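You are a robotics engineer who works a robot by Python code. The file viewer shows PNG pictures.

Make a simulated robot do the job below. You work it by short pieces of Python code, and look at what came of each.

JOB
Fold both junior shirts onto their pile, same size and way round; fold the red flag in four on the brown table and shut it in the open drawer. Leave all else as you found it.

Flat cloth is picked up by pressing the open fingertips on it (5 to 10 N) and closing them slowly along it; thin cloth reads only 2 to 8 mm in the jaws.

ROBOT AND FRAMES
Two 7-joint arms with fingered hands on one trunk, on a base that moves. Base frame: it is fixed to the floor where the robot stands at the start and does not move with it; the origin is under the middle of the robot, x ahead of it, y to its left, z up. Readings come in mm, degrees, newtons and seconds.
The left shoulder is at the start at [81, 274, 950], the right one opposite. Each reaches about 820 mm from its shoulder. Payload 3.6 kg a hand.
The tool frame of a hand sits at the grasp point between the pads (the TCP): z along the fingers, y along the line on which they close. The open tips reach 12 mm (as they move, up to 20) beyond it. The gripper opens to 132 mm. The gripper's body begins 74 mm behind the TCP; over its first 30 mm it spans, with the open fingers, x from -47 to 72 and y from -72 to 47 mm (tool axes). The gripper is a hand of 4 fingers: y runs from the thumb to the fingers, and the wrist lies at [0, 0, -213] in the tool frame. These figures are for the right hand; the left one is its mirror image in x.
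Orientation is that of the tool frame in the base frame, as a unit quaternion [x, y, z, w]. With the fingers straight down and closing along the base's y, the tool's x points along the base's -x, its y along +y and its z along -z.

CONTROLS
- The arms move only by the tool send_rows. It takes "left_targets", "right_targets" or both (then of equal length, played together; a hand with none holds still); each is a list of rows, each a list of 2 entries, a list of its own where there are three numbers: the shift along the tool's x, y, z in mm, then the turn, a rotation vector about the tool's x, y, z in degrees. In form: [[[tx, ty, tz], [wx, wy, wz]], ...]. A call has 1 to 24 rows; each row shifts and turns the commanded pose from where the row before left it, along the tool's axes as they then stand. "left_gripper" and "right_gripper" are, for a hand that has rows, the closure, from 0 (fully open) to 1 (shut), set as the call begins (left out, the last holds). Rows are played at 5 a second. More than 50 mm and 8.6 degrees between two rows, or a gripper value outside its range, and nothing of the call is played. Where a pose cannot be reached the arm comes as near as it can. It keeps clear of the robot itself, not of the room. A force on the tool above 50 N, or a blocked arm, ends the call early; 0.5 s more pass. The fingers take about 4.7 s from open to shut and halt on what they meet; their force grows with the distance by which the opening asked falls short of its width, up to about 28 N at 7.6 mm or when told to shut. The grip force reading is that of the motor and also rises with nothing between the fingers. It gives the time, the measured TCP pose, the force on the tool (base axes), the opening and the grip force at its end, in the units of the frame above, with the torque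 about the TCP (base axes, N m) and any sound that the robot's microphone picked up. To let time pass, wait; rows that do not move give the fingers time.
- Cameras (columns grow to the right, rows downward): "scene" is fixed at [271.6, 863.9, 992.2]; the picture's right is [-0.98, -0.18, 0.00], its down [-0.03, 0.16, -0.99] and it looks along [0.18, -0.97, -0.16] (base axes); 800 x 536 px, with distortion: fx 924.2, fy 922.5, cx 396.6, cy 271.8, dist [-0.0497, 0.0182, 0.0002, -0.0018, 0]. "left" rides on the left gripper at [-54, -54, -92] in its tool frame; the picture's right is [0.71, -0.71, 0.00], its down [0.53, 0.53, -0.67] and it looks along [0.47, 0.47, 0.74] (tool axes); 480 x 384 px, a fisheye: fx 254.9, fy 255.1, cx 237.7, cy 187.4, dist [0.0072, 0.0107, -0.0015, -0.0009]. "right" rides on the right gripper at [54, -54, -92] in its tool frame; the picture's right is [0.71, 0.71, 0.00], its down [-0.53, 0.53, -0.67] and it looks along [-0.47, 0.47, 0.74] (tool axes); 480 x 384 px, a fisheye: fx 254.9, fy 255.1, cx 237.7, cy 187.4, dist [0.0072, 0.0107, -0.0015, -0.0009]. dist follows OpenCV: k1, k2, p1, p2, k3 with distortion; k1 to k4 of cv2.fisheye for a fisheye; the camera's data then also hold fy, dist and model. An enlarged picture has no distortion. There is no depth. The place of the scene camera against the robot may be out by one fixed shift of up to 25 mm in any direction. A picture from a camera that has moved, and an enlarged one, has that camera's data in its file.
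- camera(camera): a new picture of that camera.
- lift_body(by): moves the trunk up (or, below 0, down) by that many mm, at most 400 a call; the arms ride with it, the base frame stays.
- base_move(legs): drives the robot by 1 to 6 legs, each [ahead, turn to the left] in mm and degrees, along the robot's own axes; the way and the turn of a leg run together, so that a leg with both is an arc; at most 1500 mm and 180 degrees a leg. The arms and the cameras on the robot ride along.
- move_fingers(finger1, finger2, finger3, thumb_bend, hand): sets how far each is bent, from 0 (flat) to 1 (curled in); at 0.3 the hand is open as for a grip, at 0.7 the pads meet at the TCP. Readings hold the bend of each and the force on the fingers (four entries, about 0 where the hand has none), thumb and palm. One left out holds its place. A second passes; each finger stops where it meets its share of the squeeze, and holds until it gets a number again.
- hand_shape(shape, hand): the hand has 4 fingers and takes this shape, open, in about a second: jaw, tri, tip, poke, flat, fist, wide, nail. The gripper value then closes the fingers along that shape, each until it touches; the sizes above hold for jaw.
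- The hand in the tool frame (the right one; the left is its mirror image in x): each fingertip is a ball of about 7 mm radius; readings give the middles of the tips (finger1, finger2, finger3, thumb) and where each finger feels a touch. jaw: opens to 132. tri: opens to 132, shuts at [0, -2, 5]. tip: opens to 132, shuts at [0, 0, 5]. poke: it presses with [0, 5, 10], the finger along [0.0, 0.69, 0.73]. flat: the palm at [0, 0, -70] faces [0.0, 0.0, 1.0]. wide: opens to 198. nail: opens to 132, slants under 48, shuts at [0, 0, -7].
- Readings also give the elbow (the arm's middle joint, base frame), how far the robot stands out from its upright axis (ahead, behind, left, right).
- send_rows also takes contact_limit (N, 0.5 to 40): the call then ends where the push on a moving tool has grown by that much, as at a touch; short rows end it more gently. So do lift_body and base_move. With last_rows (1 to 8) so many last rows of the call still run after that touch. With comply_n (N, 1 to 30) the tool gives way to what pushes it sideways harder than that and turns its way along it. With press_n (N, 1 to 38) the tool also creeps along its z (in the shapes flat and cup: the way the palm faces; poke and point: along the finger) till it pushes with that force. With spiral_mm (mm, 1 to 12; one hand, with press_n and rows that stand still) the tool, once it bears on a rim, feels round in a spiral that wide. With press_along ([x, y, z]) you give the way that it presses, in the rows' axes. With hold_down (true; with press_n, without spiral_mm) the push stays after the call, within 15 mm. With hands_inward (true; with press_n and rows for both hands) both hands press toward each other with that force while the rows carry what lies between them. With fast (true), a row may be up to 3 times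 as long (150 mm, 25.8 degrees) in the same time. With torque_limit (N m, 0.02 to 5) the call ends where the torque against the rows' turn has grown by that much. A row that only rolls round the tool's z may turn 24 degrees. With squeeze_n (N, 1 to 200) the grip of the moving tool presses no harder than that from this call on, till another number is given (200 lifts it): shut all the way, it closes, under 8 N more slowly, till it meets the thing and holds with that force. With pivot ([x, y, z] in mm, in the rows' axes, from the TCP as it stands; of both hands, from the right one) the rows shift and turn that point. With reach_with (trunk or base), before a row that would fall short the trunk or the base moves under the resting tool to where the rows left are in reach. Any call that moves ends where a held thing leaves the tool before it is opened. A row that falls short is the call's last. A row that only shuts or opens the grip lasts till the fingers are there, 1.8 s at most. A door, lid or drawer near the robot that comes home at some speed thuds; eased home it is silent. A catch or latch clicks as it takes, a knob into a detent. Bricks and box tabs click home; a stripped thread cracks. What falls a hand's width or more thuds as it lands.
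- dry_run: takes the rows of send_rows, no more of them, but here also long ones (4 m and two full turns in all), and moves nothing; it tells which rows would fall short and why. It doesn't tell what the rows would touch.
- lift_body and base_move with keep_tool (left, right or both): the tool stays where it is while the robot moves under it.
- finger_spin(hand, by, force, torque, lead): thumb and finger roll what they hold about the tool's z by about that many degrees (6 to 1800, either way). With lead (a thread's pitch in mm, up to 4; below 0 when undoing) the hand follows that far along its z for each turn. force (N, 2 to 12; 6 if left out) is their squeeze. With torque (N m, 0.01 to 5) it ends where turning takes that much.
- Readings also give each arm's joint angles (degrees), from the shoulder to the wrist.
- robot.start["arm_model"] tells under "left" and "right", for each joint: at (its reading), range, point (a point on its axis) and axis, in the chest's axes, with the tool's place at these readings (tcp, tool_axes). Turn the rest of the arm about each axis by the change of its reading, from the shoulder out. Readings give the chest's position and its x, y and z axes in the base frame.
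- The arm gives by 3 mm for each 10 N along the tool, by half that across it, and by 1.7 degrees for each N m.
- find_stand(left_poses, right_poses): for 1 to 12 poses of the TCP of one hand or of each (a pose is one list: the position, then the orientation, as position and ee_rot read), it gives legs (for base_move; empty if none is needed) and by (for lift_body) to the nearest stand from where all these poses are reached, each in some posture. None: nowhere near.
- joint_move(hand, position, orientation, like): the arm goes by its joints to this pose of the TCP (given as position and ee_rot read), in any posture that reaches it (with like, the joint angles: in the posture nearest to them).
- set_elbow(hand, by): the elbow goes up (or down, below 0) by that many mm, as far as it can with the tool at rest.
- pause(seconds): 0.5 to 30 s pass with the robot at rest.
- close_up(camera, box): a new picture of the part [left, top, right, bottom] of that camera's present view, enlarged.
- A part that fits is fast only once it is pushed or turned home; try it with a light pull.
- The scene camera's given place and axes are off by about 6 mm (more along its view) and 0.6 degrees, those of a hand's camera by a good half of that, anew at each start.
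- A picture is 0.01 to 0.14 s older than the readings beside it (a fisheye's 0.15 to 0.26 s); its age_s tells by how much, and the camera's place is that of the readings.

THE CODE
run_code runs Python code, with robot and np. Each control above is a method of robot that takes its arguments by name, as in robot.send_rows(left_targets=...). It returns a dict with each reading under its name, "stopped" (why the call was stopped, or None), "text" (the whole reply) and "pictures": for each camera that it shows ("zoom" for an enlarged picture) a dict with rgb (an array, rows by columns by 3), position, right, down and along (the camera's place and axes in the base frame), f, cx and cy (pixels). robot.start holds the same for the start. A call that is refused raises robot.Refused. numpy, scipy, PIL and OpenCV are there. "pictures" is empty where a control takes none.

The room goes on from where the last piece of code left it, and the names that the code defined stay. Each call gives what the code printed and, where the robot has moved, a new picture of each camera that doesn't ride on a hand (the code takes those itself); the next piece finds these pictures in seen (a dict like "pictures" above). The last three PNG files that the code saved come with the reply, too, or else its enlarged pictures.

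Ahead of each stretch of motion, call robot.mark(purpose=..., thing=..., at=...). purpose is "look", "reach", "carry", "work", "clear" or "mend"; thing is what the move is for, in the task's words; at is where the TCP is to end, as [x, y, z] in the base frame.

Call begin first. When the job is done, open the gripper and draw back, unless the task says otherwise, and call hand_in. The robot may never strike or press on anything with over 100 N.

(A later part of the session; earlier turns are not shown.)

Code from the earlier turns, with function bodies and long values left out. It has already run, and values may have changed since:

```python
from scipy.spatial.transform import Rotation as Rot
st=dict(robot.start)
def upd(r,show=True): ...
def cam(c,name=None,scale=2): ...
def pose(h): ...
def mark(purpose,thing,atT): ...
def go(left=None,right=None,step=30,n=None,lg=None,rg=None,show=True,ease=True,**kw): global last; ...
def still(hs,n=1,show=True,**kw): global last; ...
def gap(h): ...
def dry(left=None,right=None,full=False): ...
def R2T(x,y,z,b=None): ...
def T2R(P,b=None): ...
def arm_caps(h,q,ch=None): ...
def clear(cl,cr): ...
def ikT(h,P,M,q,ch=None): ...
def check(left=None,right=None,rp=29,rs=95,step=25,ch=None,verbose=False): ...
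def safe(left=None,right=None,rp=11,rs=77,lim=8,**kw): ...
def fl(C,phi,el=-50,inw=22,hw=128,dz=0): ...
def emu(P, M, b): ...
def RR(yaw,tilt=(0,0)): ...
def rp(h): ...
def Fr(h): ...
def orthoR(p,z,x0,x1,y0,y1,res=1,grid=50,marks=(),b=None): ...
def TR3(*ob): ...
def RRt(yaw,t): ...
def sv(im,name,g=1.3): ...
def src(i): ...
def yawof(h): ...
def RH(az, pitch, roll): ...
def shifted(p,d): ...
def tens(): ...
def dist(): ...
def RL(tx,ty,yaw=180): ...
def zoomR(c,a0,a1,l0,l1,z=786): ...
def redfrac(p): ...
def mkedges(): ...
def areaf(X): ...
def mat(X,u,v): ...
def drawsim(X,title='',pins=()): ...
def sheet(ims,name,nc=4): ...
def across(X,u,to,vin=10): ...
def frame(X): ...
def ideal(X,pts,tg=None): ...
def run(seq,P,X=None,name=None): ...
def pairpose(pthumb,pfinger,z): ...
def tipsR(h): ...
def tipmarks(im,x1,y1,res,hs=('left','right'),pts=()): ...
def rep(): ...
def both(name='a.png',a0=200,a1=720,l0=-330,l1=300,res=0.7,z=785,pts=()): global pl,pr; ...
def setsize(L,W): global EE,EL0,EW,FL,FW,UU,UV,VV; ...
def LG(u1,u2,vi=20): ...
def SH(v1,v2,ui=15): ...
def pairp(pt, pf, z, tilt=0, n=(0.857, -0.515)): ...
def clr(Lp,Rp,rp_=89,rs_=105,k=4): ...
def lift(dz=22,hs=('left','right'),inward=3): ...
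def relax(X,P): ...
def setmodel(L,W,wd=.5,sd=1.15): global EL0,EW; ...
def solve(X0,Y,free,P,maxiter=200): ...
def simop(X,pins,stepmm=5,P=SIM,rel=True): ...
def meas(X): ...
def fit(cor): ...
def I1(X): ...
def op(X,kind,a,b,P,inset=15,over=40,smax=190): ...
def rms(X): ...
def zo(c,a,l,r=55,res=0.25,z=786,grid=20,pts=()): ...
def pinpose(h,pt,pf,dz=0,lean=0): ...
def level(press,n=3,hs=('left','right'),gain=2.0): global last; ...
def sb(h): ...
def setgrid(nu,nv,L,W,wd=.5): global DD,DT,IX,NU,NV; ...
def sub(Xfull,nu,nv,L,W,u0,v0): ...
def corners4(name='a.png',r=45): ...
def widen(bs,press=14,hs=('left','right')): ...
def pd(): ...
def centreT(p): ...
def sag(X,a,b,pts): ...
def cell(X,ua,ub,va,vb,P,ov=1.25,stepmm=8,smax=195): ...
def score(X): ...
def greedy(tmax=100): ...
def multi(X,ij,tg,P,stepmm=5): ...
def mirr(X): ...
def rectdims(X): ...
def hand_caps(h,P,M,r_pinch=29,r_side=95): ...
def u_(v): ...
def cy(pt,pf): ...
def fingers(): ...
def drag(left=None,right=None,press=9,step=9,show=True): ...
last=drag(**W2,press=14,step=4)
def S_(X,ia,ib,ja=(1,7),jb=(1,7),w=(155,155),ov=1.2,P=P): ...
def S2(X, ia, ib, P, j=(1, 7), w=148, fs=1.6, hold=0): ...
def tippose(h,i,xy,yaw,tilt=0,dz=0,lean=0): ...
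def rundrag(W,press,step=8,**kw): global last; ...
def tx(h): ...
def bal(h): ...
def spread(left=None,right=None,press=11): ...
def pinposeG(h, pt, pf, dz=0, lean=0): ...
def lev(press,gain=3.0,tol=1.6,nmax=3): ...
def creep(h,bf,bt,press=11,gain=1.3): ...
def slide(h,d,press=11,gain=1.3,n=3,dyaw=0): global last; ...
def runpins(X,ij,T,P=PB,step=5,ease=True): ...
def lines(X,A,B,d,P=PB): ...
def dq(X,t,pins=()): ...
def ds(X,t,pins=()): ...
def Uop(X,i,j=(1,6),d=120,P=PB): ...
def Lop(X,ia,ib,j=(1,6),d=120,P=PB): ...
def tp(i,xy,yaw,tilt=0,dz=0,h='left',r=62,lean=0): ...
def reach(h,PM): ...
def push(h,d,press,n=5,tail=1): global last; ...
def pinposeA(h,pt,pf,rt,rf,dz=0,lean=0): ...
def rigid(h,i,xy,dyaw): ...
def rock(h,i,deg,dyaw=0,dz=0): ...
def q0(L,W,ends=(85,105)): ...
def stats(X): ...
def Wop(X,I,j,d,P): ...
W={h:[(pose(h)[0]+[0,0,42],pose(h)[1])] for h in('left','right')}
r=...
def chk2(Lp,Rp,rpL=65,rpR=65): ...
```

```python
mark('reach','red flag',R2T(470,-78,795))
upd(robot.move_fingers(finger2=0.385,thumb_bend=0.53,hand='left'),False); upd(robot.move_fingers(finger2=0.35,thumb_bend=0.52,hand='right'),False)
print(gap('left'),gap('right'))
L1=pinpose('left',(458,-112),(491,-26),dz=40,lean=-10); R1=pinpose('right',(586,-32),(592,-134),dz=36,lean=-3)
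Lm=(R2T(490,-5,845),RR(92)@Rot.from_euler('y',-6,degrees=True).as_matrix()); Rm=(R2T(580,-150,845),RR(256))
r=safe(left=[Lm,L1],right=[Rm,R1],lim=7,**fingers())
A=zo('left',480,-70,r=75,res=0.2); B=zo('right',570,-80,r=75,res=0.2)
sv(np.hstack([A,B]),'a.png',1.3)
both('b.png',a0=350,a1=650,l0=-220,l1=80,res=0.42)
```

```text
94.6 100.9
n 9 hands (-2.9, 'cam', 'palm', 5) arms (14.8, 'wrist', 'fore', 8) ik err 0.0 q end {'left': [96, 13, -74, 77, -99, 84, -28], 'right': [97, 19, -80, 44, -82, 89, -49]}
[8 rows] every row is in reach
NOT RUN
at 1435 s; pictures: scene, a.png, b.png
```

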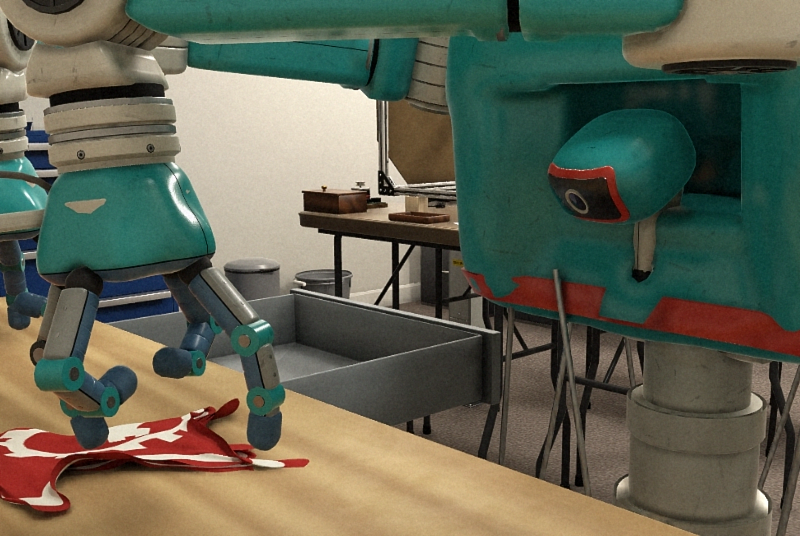

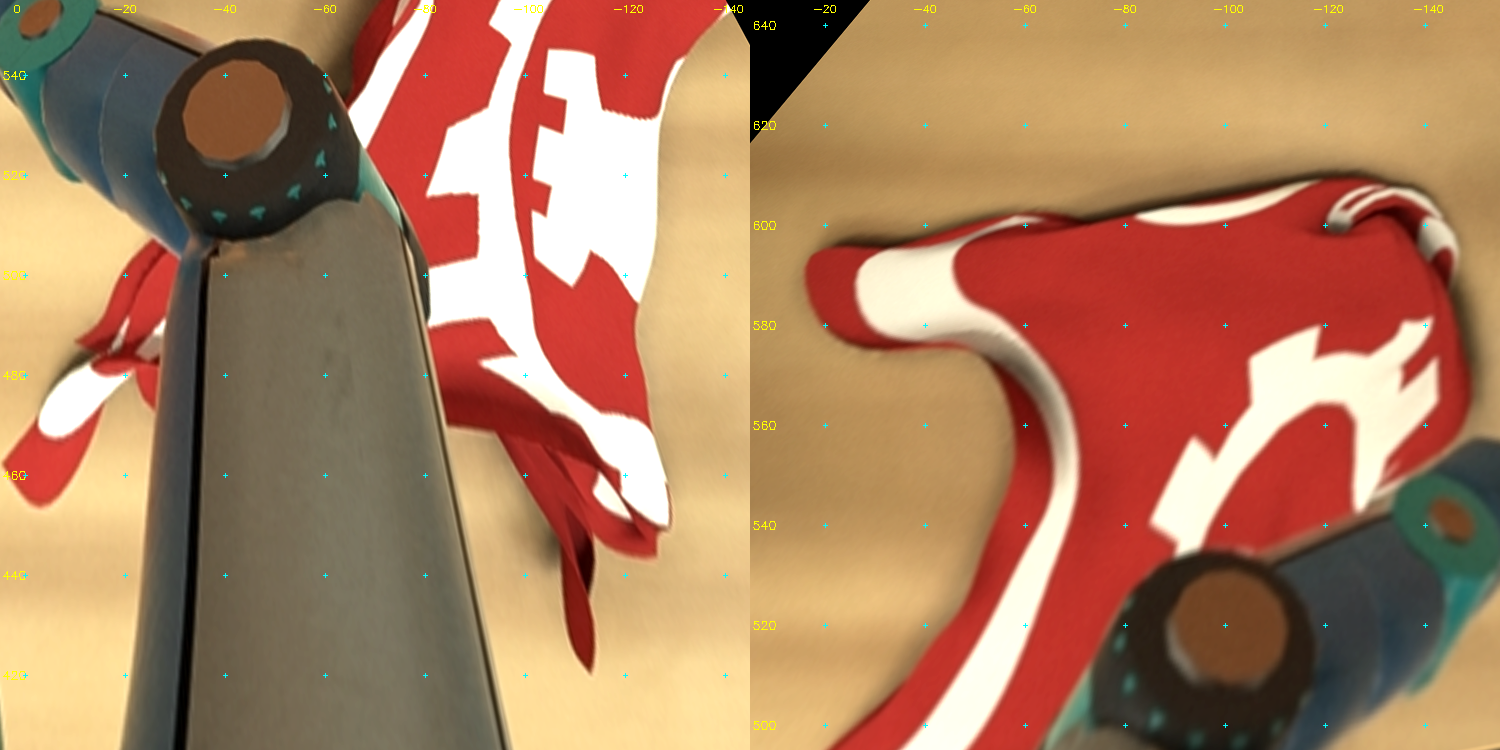

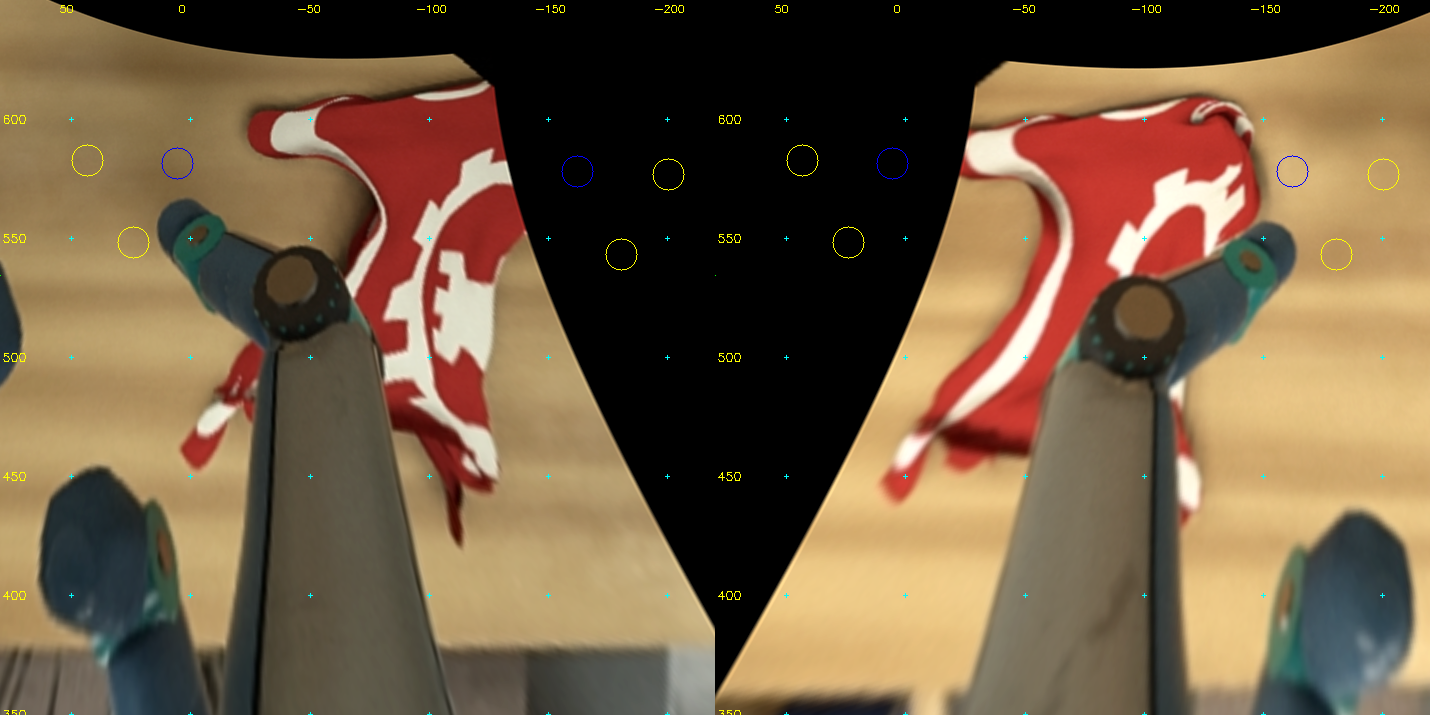

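```python
both('a.png',380,680,-260,110,res=0.5)
ps=cam('scene'); sv(ps['rgb'],'s.png',1.6)
print(rp('left'),rp('right'),yawof('left'),yawof('right')); print(tipsR('left'),tipsR('right'))
print(st['left_joint angles'],st['right_joint angles'])
```

```text
[564.   35.1 840.4] [ 559.7 -193.6  843.4] 119.6 239.5
[[582.6  43.3 867.2]
 [534.5  86.9 841.2]
 [548.1  24.1 866.3]
 [581.3   5.3 831.6]] [[ 576.9 -200.8  870.8]
 [ 527.1 -249.5  843.2]
 [ 543.1 -181.2  870.5]
 [ 578.  -162.7  835.1]]
[96.6, 14.7, -73.3, 47.1, -90.7, 95.4, -9.1] [94.5, 43.2, -82.7, 73.4, -82.1, 88.8, -10.4]
at 1435 s; pictures: a.png, s.png
```

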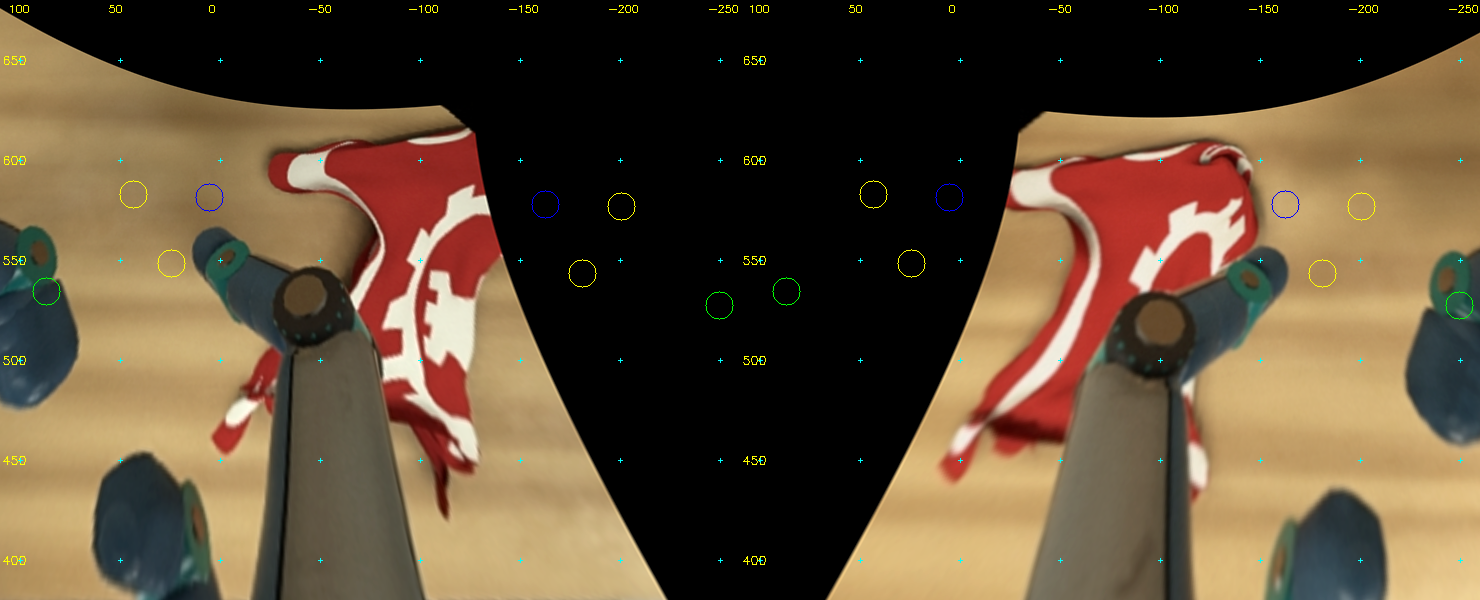

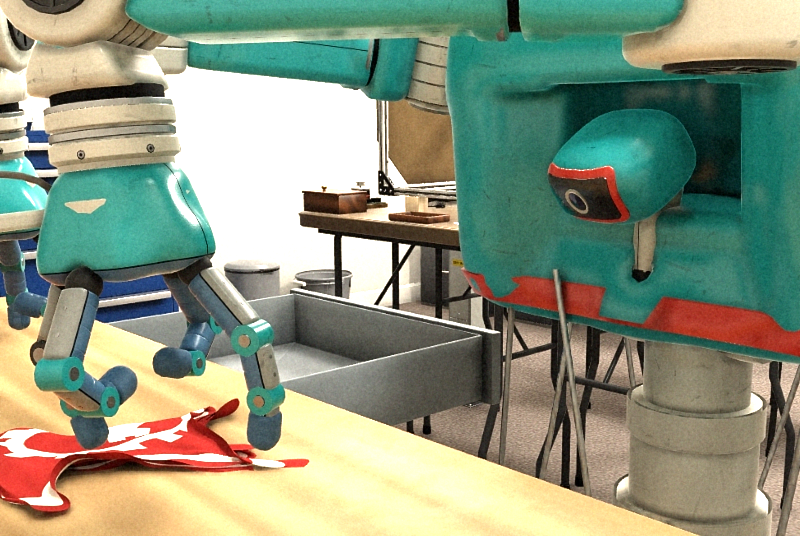

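```python
L1=pinpose('left',(458,-112),(491,-26),dz=40,lean=-10); R1=pinpose('right',(586,-32),(592,-134),dz=36,lean=-3)
print(T2R(L1[0]),T2R(R1[0]))
def mid(h,a,l,z,yaw,lean=0,tilt=0): return (R2T(a,l,z),RR(yaw)@Rot.from_euler('y',lean,degrees=True).as_matrix()@Rot.from_euler('x',tilt,degrees=True).as_matrix())
for (la,ll,ly,ln),(ra,rl,ry) in [((480,15,88,-8),(580,-170,255)),((470,5,82,-10),(585,-165,258)),((465,0,78,-10),(585,-150,262))]:
    Lm=mid('left',la,ll,845,ly,ln,-5); Rm=mid('right',ra,rl,842,ry,-3,-7)
    check(left=[Lm,L1],right=[Rm,R1],step=30,verbose=True,**fingers())
```

```text
[469.23 -79.91 833.15] [588.31 -69.02 831.19]
n 9 hands (10.3, 'sideB', 'sideB', 7) arms (14.8, 'wrist', 'fore', 8) ik err 0.0 q end {'left': [96, 13, -74, 77, -99, 84, -28], 'right': [97, 19, -80, 44, -82, 89, -49]}
[90, 90, 71, 55, 43, 32, 15, 10, 10] [0.0, 0.0, 0.0, 0.0, 0.0, 0.0, 0.0, 0.0, 0.0]
n 10 hands (8.3, 'sideB', 'sideB', 8) arms (14.8, 'wrist', 'fore', 9) ik err 0.0 q end {'left': [96, 13, -74, 77, -99, 84, -28], 'right': [97, 19, -80, 44, -82, 89, -49]}
[90, 92, 74, 59, 50, 45, 37, 22, 8, 10] [0.0, 0.0, 0.0, 0.0, 0.0, 0.0, 0.0, 0.0, 0.0, 0.0]
n 10 hands (10.4, 'sideB', 'sideB', 8) arms (14.8, 'wrist', 'fore', 9) ik err 0.0 q end {'left': [96, 13, -74, 77, -99, 84, -28], 'right': [97, 19, -80, 44, -82, 89, -49]}
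[90, 91, 72, 56, 45, 40, 37, 26, 10, 10] [0.0, 0.0, 0.0, 0.0, 0.0, 0.0, 0.0, 0.0, 0.0, 0.0]
at 1435 s; pictures: none, as the robot has not moved
```

```python
Lm=mid('left',470,5,845,80,-10,-5); Rm=mid('right',583,-160,842,259,-3,-7)
mark('reach','red flag',L1[0])
safe(left=[Lm,L1],right=[Rm,R1],lim=7,**fingers())
rep()
both('a.png',380,680,-220,80,res=0.45)
```

```text
n 10 hands (8.8, 'sideB', 'sideB', 8) arms (14.8, 'wrist', 'fore', 9) ik err 0.0 q end {'left': [96, 13, -74, 77, -99, 84, -28], 'right': [97, 19, -80, 44, -82, 89, -49]}
[9 rows] every row is in reach
t=1438.0 stop=None baseT=[-353.2  697.6   -0.8] chestz=1032.7
 left: T=[114.8 609.9 833.8] z_ax=[ 0.16 -0.07 -0.98] y_ax=[ 0.37  0.93 -0.  ] F=[-1.   1.5  0.8] open=37.1 ff=0.1 q=[96, 13, -74, 77, -98, 84, -28]
 right: T=[233.8 620.1 830.8] z_ax=[-0.05 -0.01 -1.  ] y_ax=[ 0.05 -1.    0.01] F=[-0.9 -0.2  0.3] open=37.4 ff=0.1 q=[97, 20, -80, 45, -82, 89, -49]
  >> stops so far: 2, the hardest at 73 N
None d 119.5 tens (-0.9, 0.9)
  left [469.2 -81.1 833.8] yaw 69.0 F [-1.   1.5  0.8] tq [-0.21 -0.14  0.  ] [0.0, 0.0, 0.0, 0.0, 0.0, 0.1] [0.76, 0.38, 0.77, 0.53] [[484.0, -86.0, 863.7], [491.2, -25.9, 828.6], [447.8, -71.9, 856.2], [457.8, -114.4, 828.7]]
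  right [588.1 -69.3 830.8] yaw 273.6 F [-0.9 -0.2  0.3] tq [ 0.   -0.15 -0.01] [0.0, 0.0, 0.0, 0.0, 0.0, 0.0] [0.77, 0.35, 0.77, 0.52] [[607.9, -67.7, 857.3], [592.1, -133.6, 825.3], [568.9, -70.4, 859.0], [585.6, -32.9, 825.4]]
at 1438 s; pictures: scene, a.png
```

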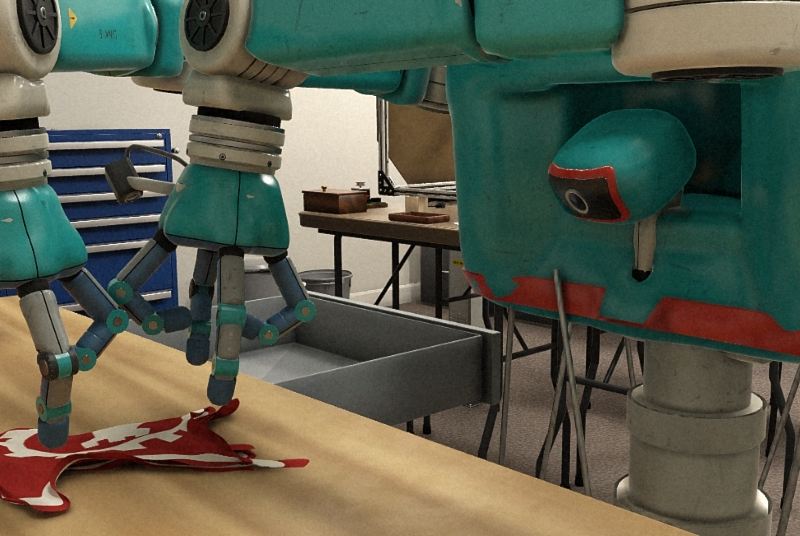

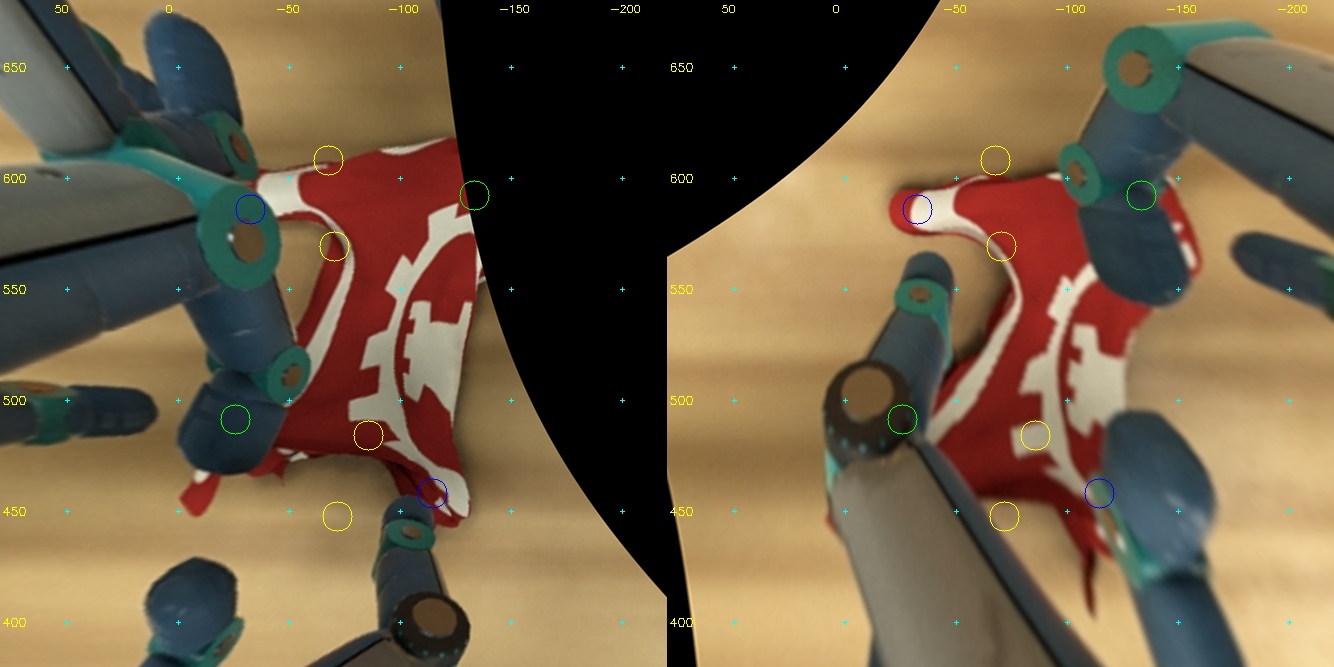

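```python
A=zo('left',465,-110,r=50,res=0.2); B=zo('left',480,-30,r=50,res=0.2); C=zo('right',585,-125,r=50,res=0.2)
sv(np.hstack([A,B,C]),'a.png',1.1)
z=robot.close_up(camera='scene',box=[0,340,330,536]); sv(z['pictures']['zoom']['rgb'],'z.png',1.1)
```

```text
at 1438 s; pictures: a.png, z.png
```

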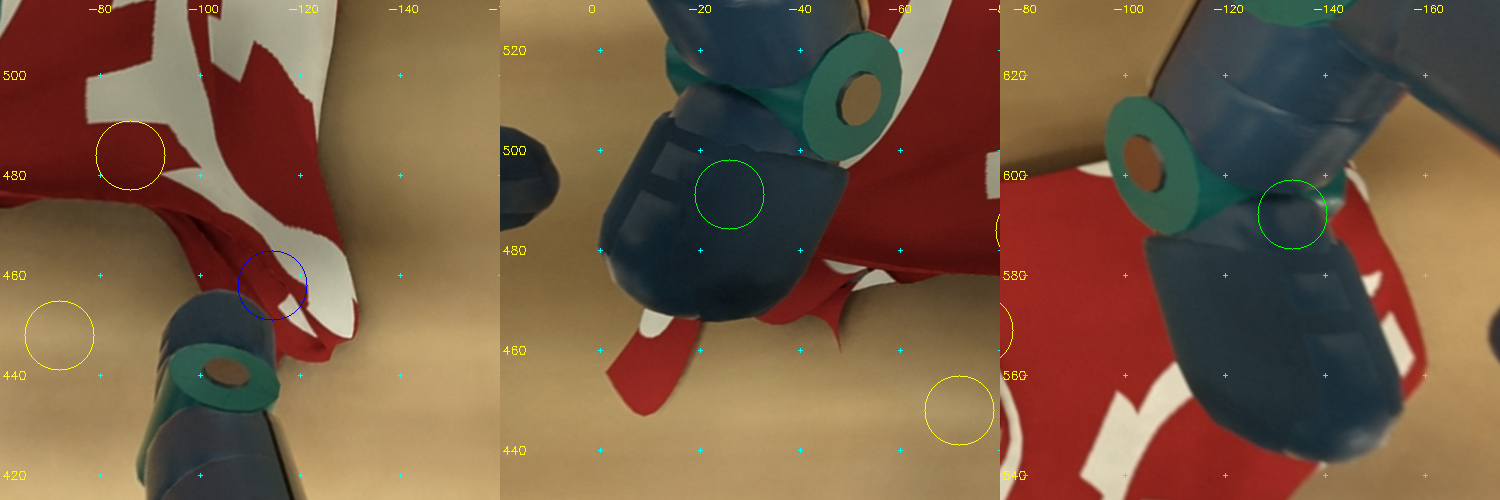

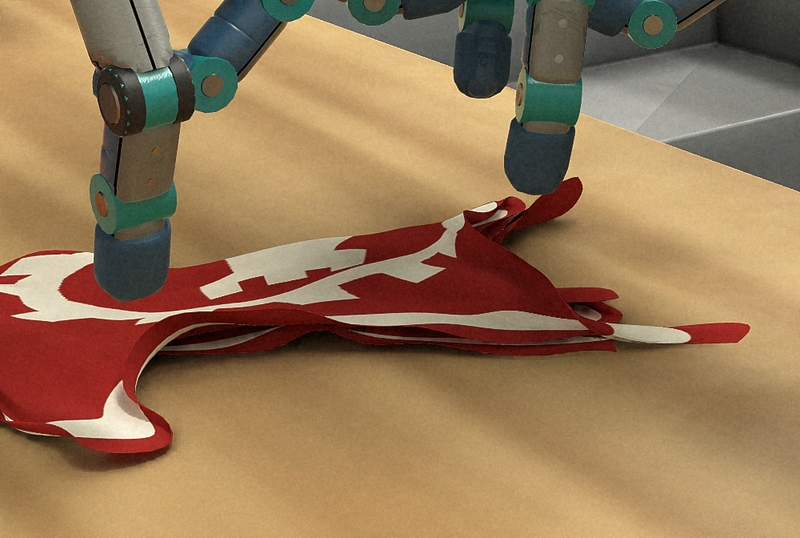

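```python
L2=pinpose('left',(457,-115),(487,-27),dz=8,lean=-10); R2=pinpose('right',(586,-32),(590,-134),dz=8,lean=-3)
mark('work','red flag',L2[0])
safe(left=[L2],right=[R2],lim=7,step=12,show=False,**fingers())
still(['left','right'],7,show=False,press_n=18)
print(sb('left')); print(sb('right'))
level(18,3,gain=0.8)
print(sb('left')); print(sb('right')); rep()
both('a.png',380,680,-220,80,res=0.45)
```

```text
n 2 hands (11.5, 'sideB', 'sideB', 0) arms (14.7, 'fore', 'fore', 1) ik err 0.0 q end {'left': [94, 12, -77, 76, -101, 81, -25], 'right': [94, 18, -81, 44, -83, 86, -48]}
[1 rows] every row is in reach
left N17.7 f4.1 t13.6 gap 95 bend [0.76, 0.37, 0.77, 0.53]
right N17.6 f5.4 t12.2 gap 101 bend [0.77, 0.34, 0.77, 0.51]
left N16.8 f5.1 t11.7 gap 95 bend [0.76, 0.37, 0.77, 0.53]
right N17.9 f6.0 t11.9 gap 101 bend [0.77, 0.34, 0.77, 0.51]
None d 120.6 tens (-3.7, -1.8)
  left [467.5 -83.9 793.7] yaw 71.1 F [-4.1  1.1 16.8] tq [-0.15 -0.15  0.02] [0.1, 0.0, 0.0, 0.0, 0.1, 0.0] [0.76, 0.37, 0.77, 0.53] [[482.3, -87.8, 823.7], [488.0, -25.9, 789.5], [445.7, -75.2, 815.9], [457.4, -116.2, 789.1]]
  right [586.9 -66.9 795.4] yaw 272.1 F [ 1.3  1.7 17.9] tq [ 0.04 -0.2   0.  ] [0.0, 0.0, 0.0, 0.0, 0.3, 0.0] [0.77, 0.34, 0.77, 0.51] [[606.4, -66.1, 822.1], [589.5, -133.1, 790.4], [567.4, -67.7, 823.4], [585.5, -32.2, 791.1]]
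at 1442 s; pictures: scene, a.png
```

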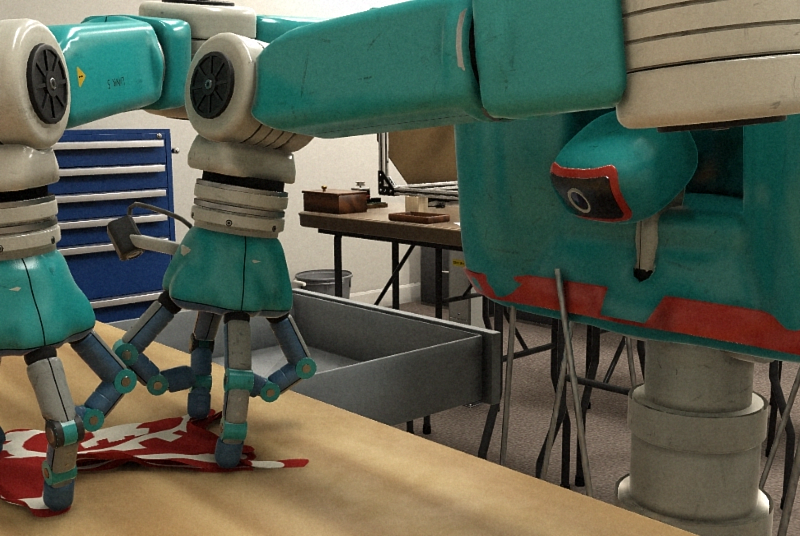

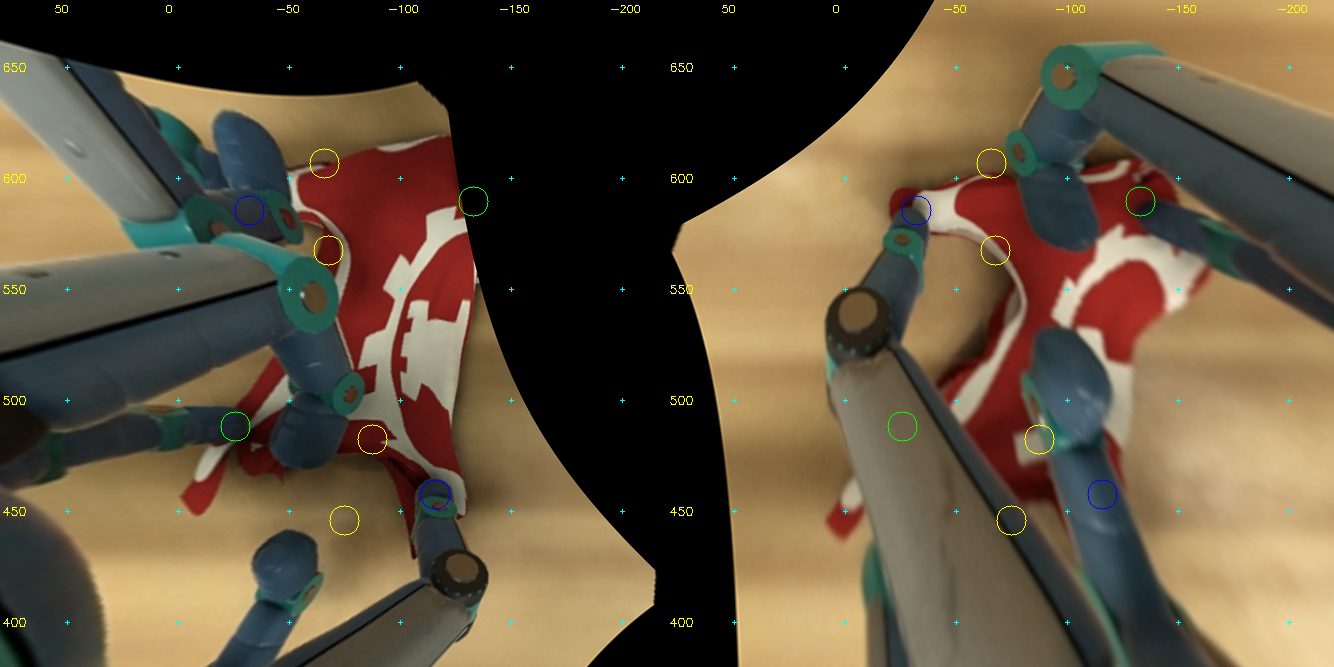

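```python
level(19,3,gain=1.5)
print(sb('left')); print(sb('right'))
A=zo('left',485,-30,r=40,res=0.16); B=zo('left',460,-115,r=40,res=0.16)
sv(np.hstack([A,B]),'a.png',1.1)
z=robot.close_up(camera='scene',box=[0,380,330,536]); sv(z['pictures']['zoom']['rgb'],'z.png',1.1)
```

```text
left N17.5 f6.5 t11.0 gap 95 bend [0.76, 0.37, 0.77, 0.53]
right N19.3 f8.4 t10.9 gap 102 bend [0.77, 0.34, 0.77, 0.51]
at 1443 s; pictures: scene, a.png, z.png
```

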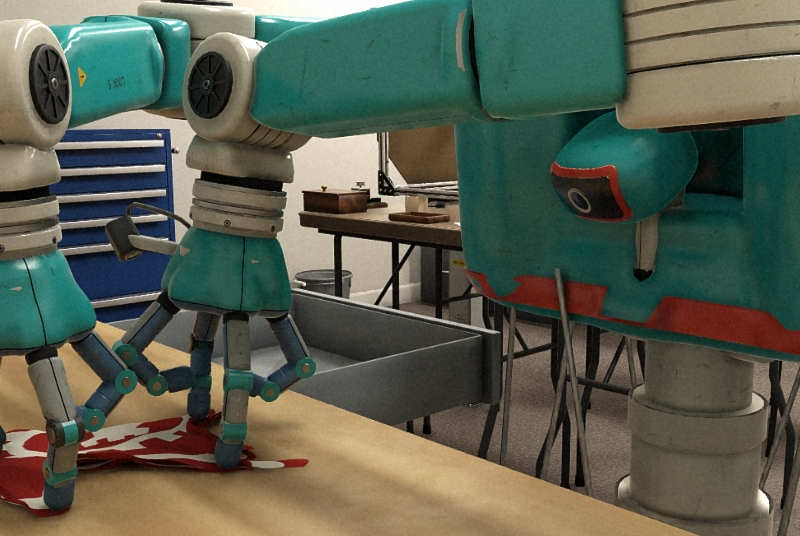

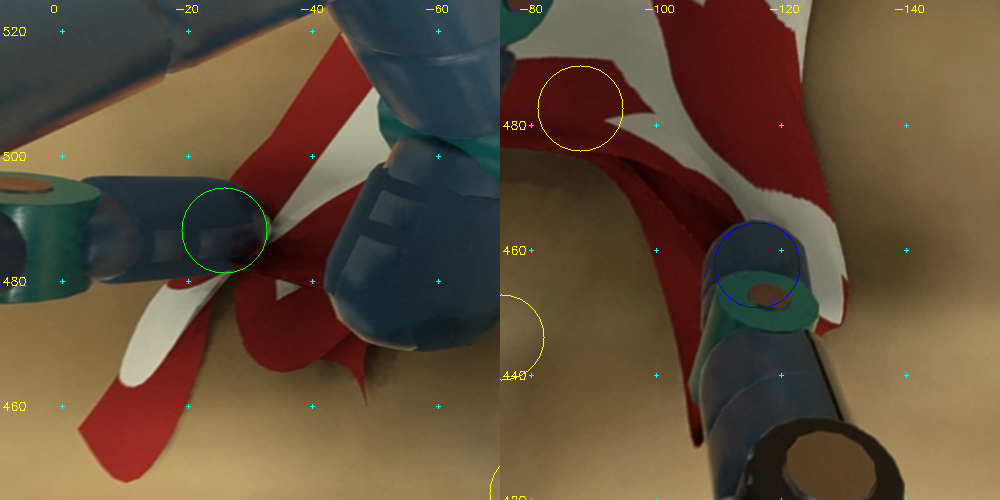

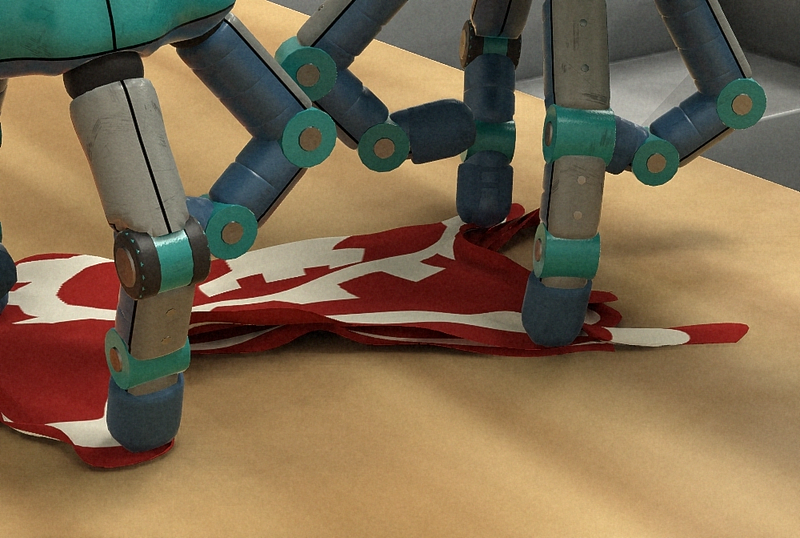

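```python
mark('work','red flag',R2T(408,-84,794))
for k in range(2):
    slide('left',(-20,0),press=19,gain=1.0,n=4,dyaw=4.5)
    if last['stopped']: break
rep()
both('a.png',350,650,-220,80,res=0.45)
```

```text
None left N21.9 f14.5 t7.4 gap 94 bend [0.76, 0.38, 0.77, 0.53] thumb [ 445.5 -115.1] finger [470.2 -24.8] tens (5.4, 0.5) | other right N18.6 f8.2 t10.4 gap 102
stopped in row 5 (left hand): the held thing left the tool; the commanded pose is now the measured one left N2.3 f-0.8 t3.1 gap 91 bend [0.76, 0.41, 0.77, 0.53] thumb [ 428.6 -120.7] finger [447.  -31.6] tens (-0.8, 0.8) | other right N2.1 f1.8 t0.3 gap 102 b
stopped in row 5 (left hand): the held thing left the tool; the commanded pose is now the measured one d 154.4 tens (-0.8, 0.8)
  left [434.6 -85.4 794.2] yaw 78.5 F [-1.   1.3  2.3] tq [-0.18 -0.19 -0.02] [0.1, 0.0, 0.0, 0.1, 0.2, 0.0] [0.76, 0.41, 0.77, 0.53] [[449.6, -87.6, 824.3], [447.0, -31.6, 788.7], [411.7, -79.8, 816.3], [428.6, -120.7, 789.4]]
  right [587.9 -66.8 796.2] yaw 271.9 F [-0.8  0.   2.1] tq [-0.1  -0.16  0.01] [0.0, 0.0, 0.1, 0.0, 0.1, 0.1] [0.77, 0.34, 0.77, 0.52] [[607.5, -66.0, 822.9], [589.2, -132.7, 791.1], [568.4, -67.5, 824.2], [586.5, -30.4, 791.0]]
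at 1447 s; pictures: scene, a.png
```

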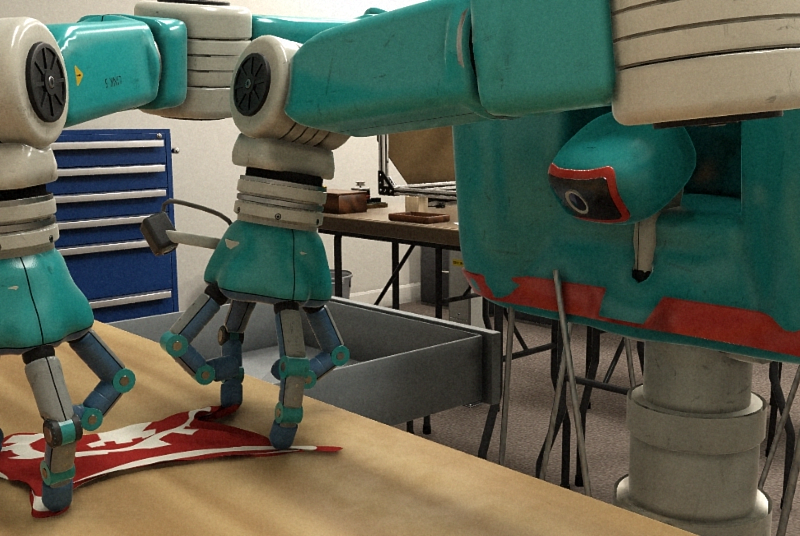

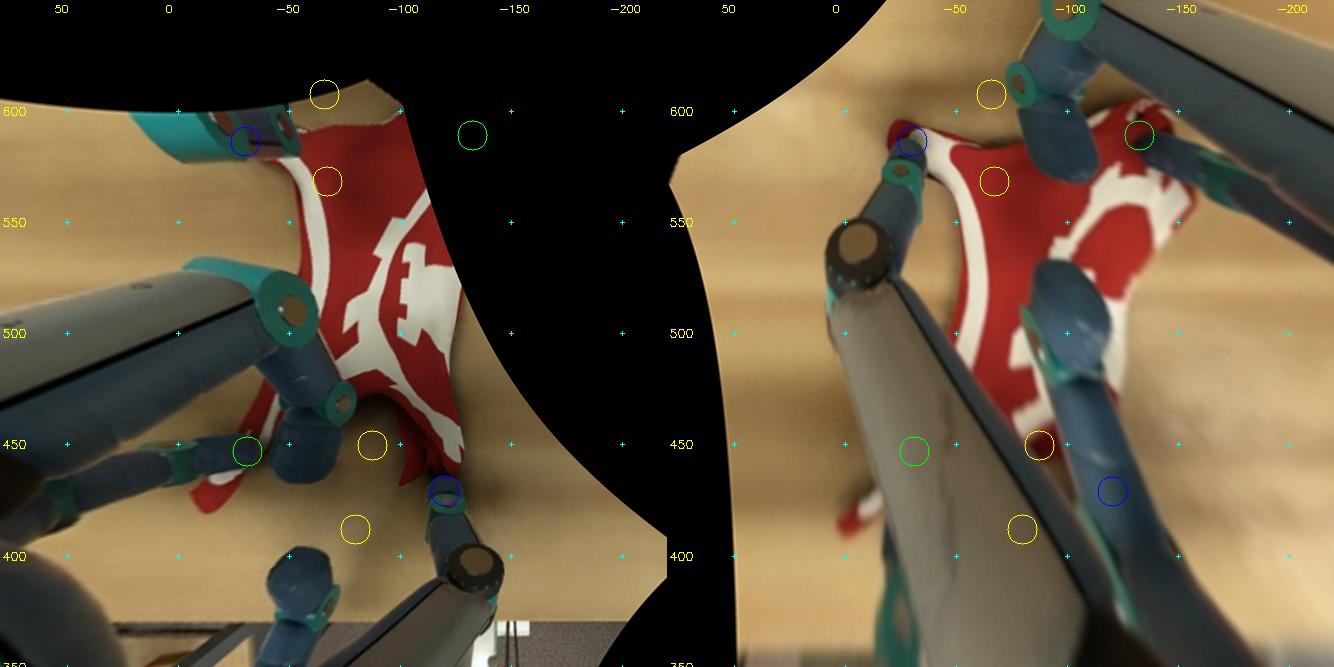

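```python
A=zo('left',450,-35,r=45,res=0.16); B=zo('left',440,-110,r=45,res=0.16)
sv(np.hstack([A,B]),'a.png',1.2)
z=robot.close_up(camera='scene',box=[0,360,380,536]); sv(z['pictures']['zoom']['rgb'],'z.png',1.1)
z=robot.close_up(camera='scene',box=[170,370,350,470]); sv(z['pictures']['zoom']['rgb'],'z2.png',1.1)
```

```text
at 1448 s; pictures: a.png, z.png, z2.png
```

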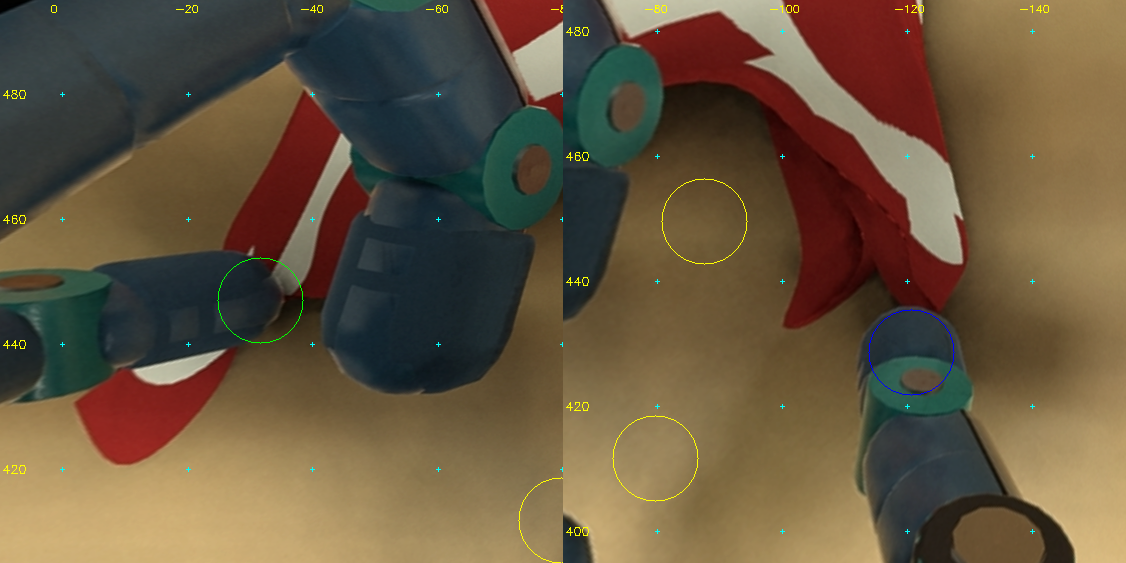

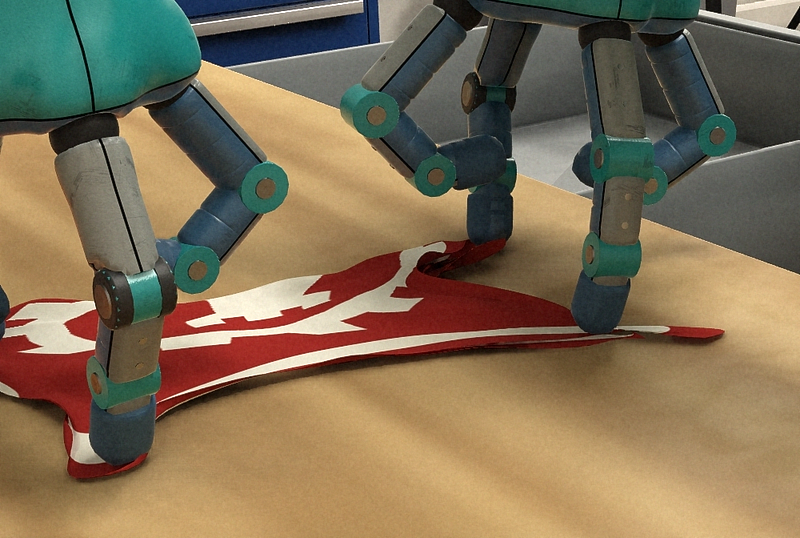

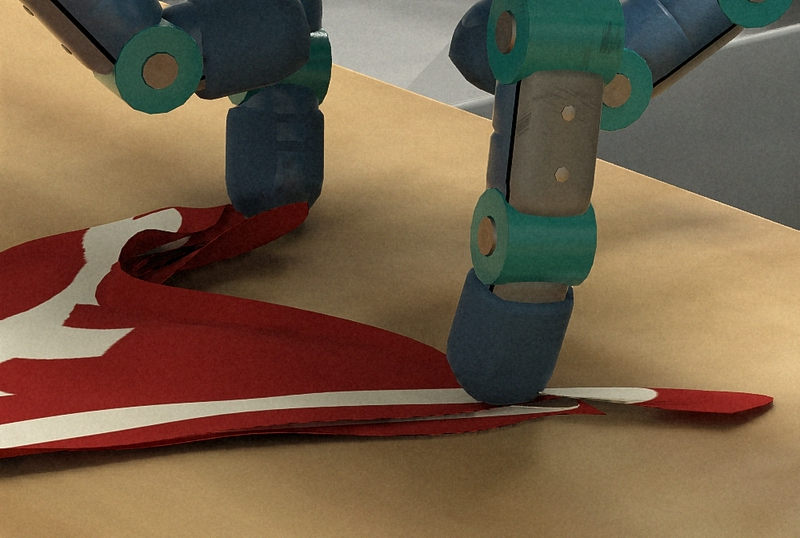

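```python
W1=rock('left',1,10,dyaw=3,dz=-0.5); W2=rock('left',1,11,dyaw=24,dz=-0.5)
c=check(left=[W1,W2],step=15,verbose=True,**fingers()); dry(left=[W1,W2])
if c>5:
    mark('mend','red flag',W2[0])
    go(left=[W1,W2],step=15,show=False); print(last['stopped'])
    upd(robot.move_fingers(thumb_bend=0.57,hand='left'),False)
    rep()
    B=zo('left',455,-105,r=50,res=0.18); A=zo('left',450,-35,r=50,res=0.18); sv(np.hstack([A,B]),'a.png',1.2)
```

```text
n 11 hands (14.5, 'sideB', 'sideB', 10) arms (17.1, 'cam', 'fore', 10) ik err 0.0 q end {'left': [90, 15, -74, 86, -108, 79, 11], 'right': [94, 18, -81, 45, -83, 85, -47]}
[35, 33, 32, 30, 28, 26, 24, 21, 18, 16, 14] [0.0, 0.0, 0.0, 0.0, 0.0, 0.0, 0.0, 0.0, 0.0, 0.0, 0.0]
[5 rows] every row is in reach
None
None d 134.7 tens (-2.8, 0.7)
  left [454.3 -83.2 806.1] yaw 100.9 F [-2.6  3.3  8.1] tq [ 0.22 -0.07  0.04] [0.0, 1.7, 0.0, 0.0, 0.0, 0.0] [0.76, 0.38, 0.77, 0.56] [[468.0, -74.2, 835.5], [445.3, -27.4, 790.0], [430.3, -82.7, 827.6], [461.1, -112.8, 806.1]]
  right [587.7 -66.7 796.1] yaw 271.9 F [-0.5  0.2  3.4] tq [-0.13 -0.19  0.01] [0.1, 0.0, 0.0, 0.0, 0.0, 0.0] [0.77, 0.34, 0.77, 0.52] [[607.2, -65.9, 822.8], [589.0, -132.6, 791.0], [568.2, -67.4, 824.1], [586.3, -30.3, 790.9]]
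at 1452 s; pictures: scene, a.png
```

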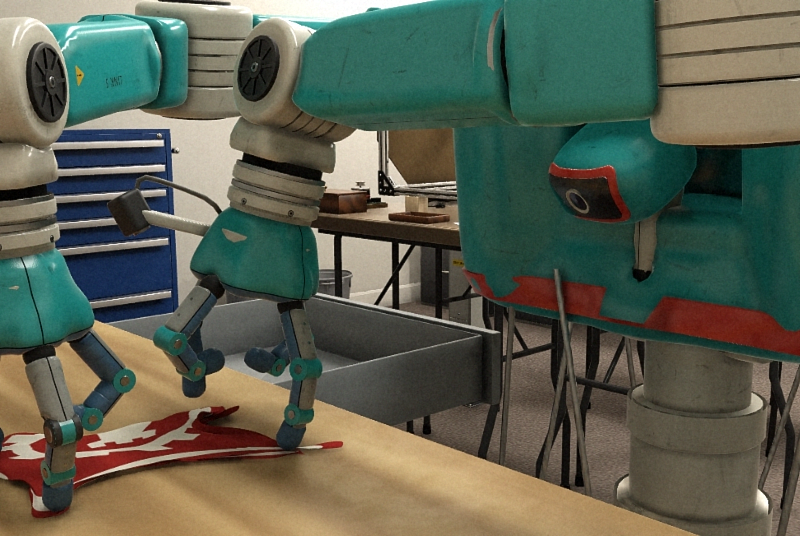

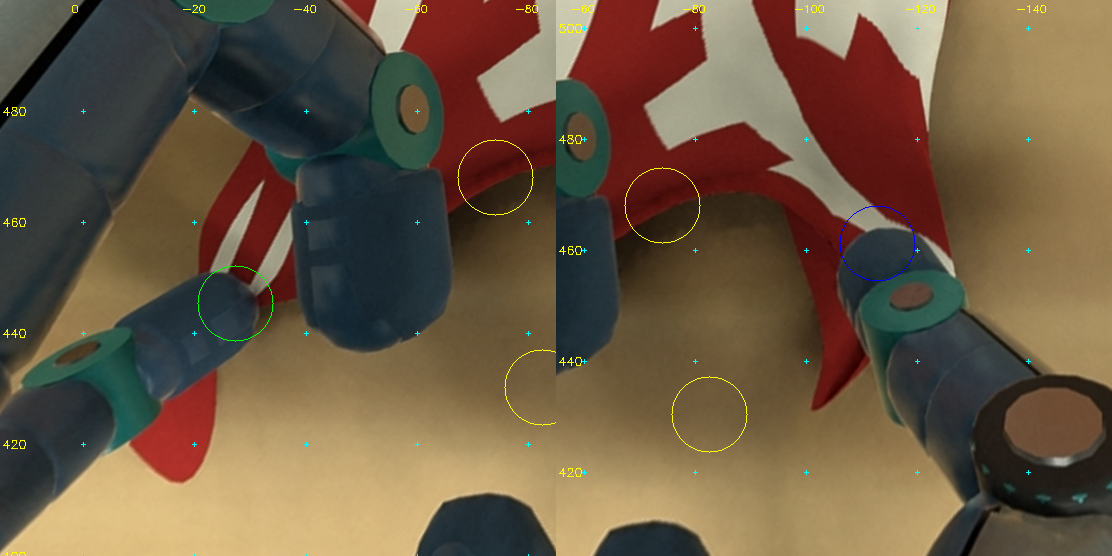

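```python
W=rock('left',1,-11,dyaw=4,dz=0)
go(left=[W],step=15,show=False); print(last['stopped'])
still(['left','right'],6,show=False,press_n=20)
print(sb('left')); print(sb('right'))
level(20,3,gain=1.2)
print(sb('left')); print(sb('right')); rep()
B=zo('left',455,-105,r=50,res=0.18); A=zo('left',450,-35,r=50,res=0.18); sv(np.hstack([A,B]),'a.png',1.2)
```

```text
None
left N19.3 f5.5 t13.8 gap 90 bend [0.76, 0.37, 0.77, 0.56]
right N20.5 f9.0 t11.5 gap 102 bend [0.77, 0.33, 0.77, 0.52]
left N18.9 f5.8 t13.1 gap 90 bend [0.76, 0.37, 0.77, 0.56]
right N19.7 f7.6 t12.1 gap 103 bend [0.77, 0.33, 0.77, 0.52]
None d 128.3 tens (-1.6, 0.0)
  left [461.5 -86.5 793.2] yaw 106.6 F [-1.9 -0.2 18.9] tq [-0.   -0.06 -0.03] [0.1, 0.2, 0.0, 0.1, 0.0, 0.1] [0.76, 0.37, 0.77, 0.56] [[475.8, -81.1, 823.2], [445.0, -27.5, 787.7], [438.6, -92.1, 815.3], [471.1, -114.1, 789.2]]
  right [587.9 -64.9 795. ] yaw 271.9 F [-0.4  0.6 19.7] tq [-0.08 -0.17  0.03] [0.0, 0.0, 0.0, 0.1, 0.0, 0.0] [0.77, 0.33, 0.77, 0.52] [[607.3, -64.2, 821.9], [589.8, -132.8, 790.8], [568.2, -65.8, 822.8], [586.4, -30.0, 790.8]]
at 1456 s; pictures: scene, a.png
```

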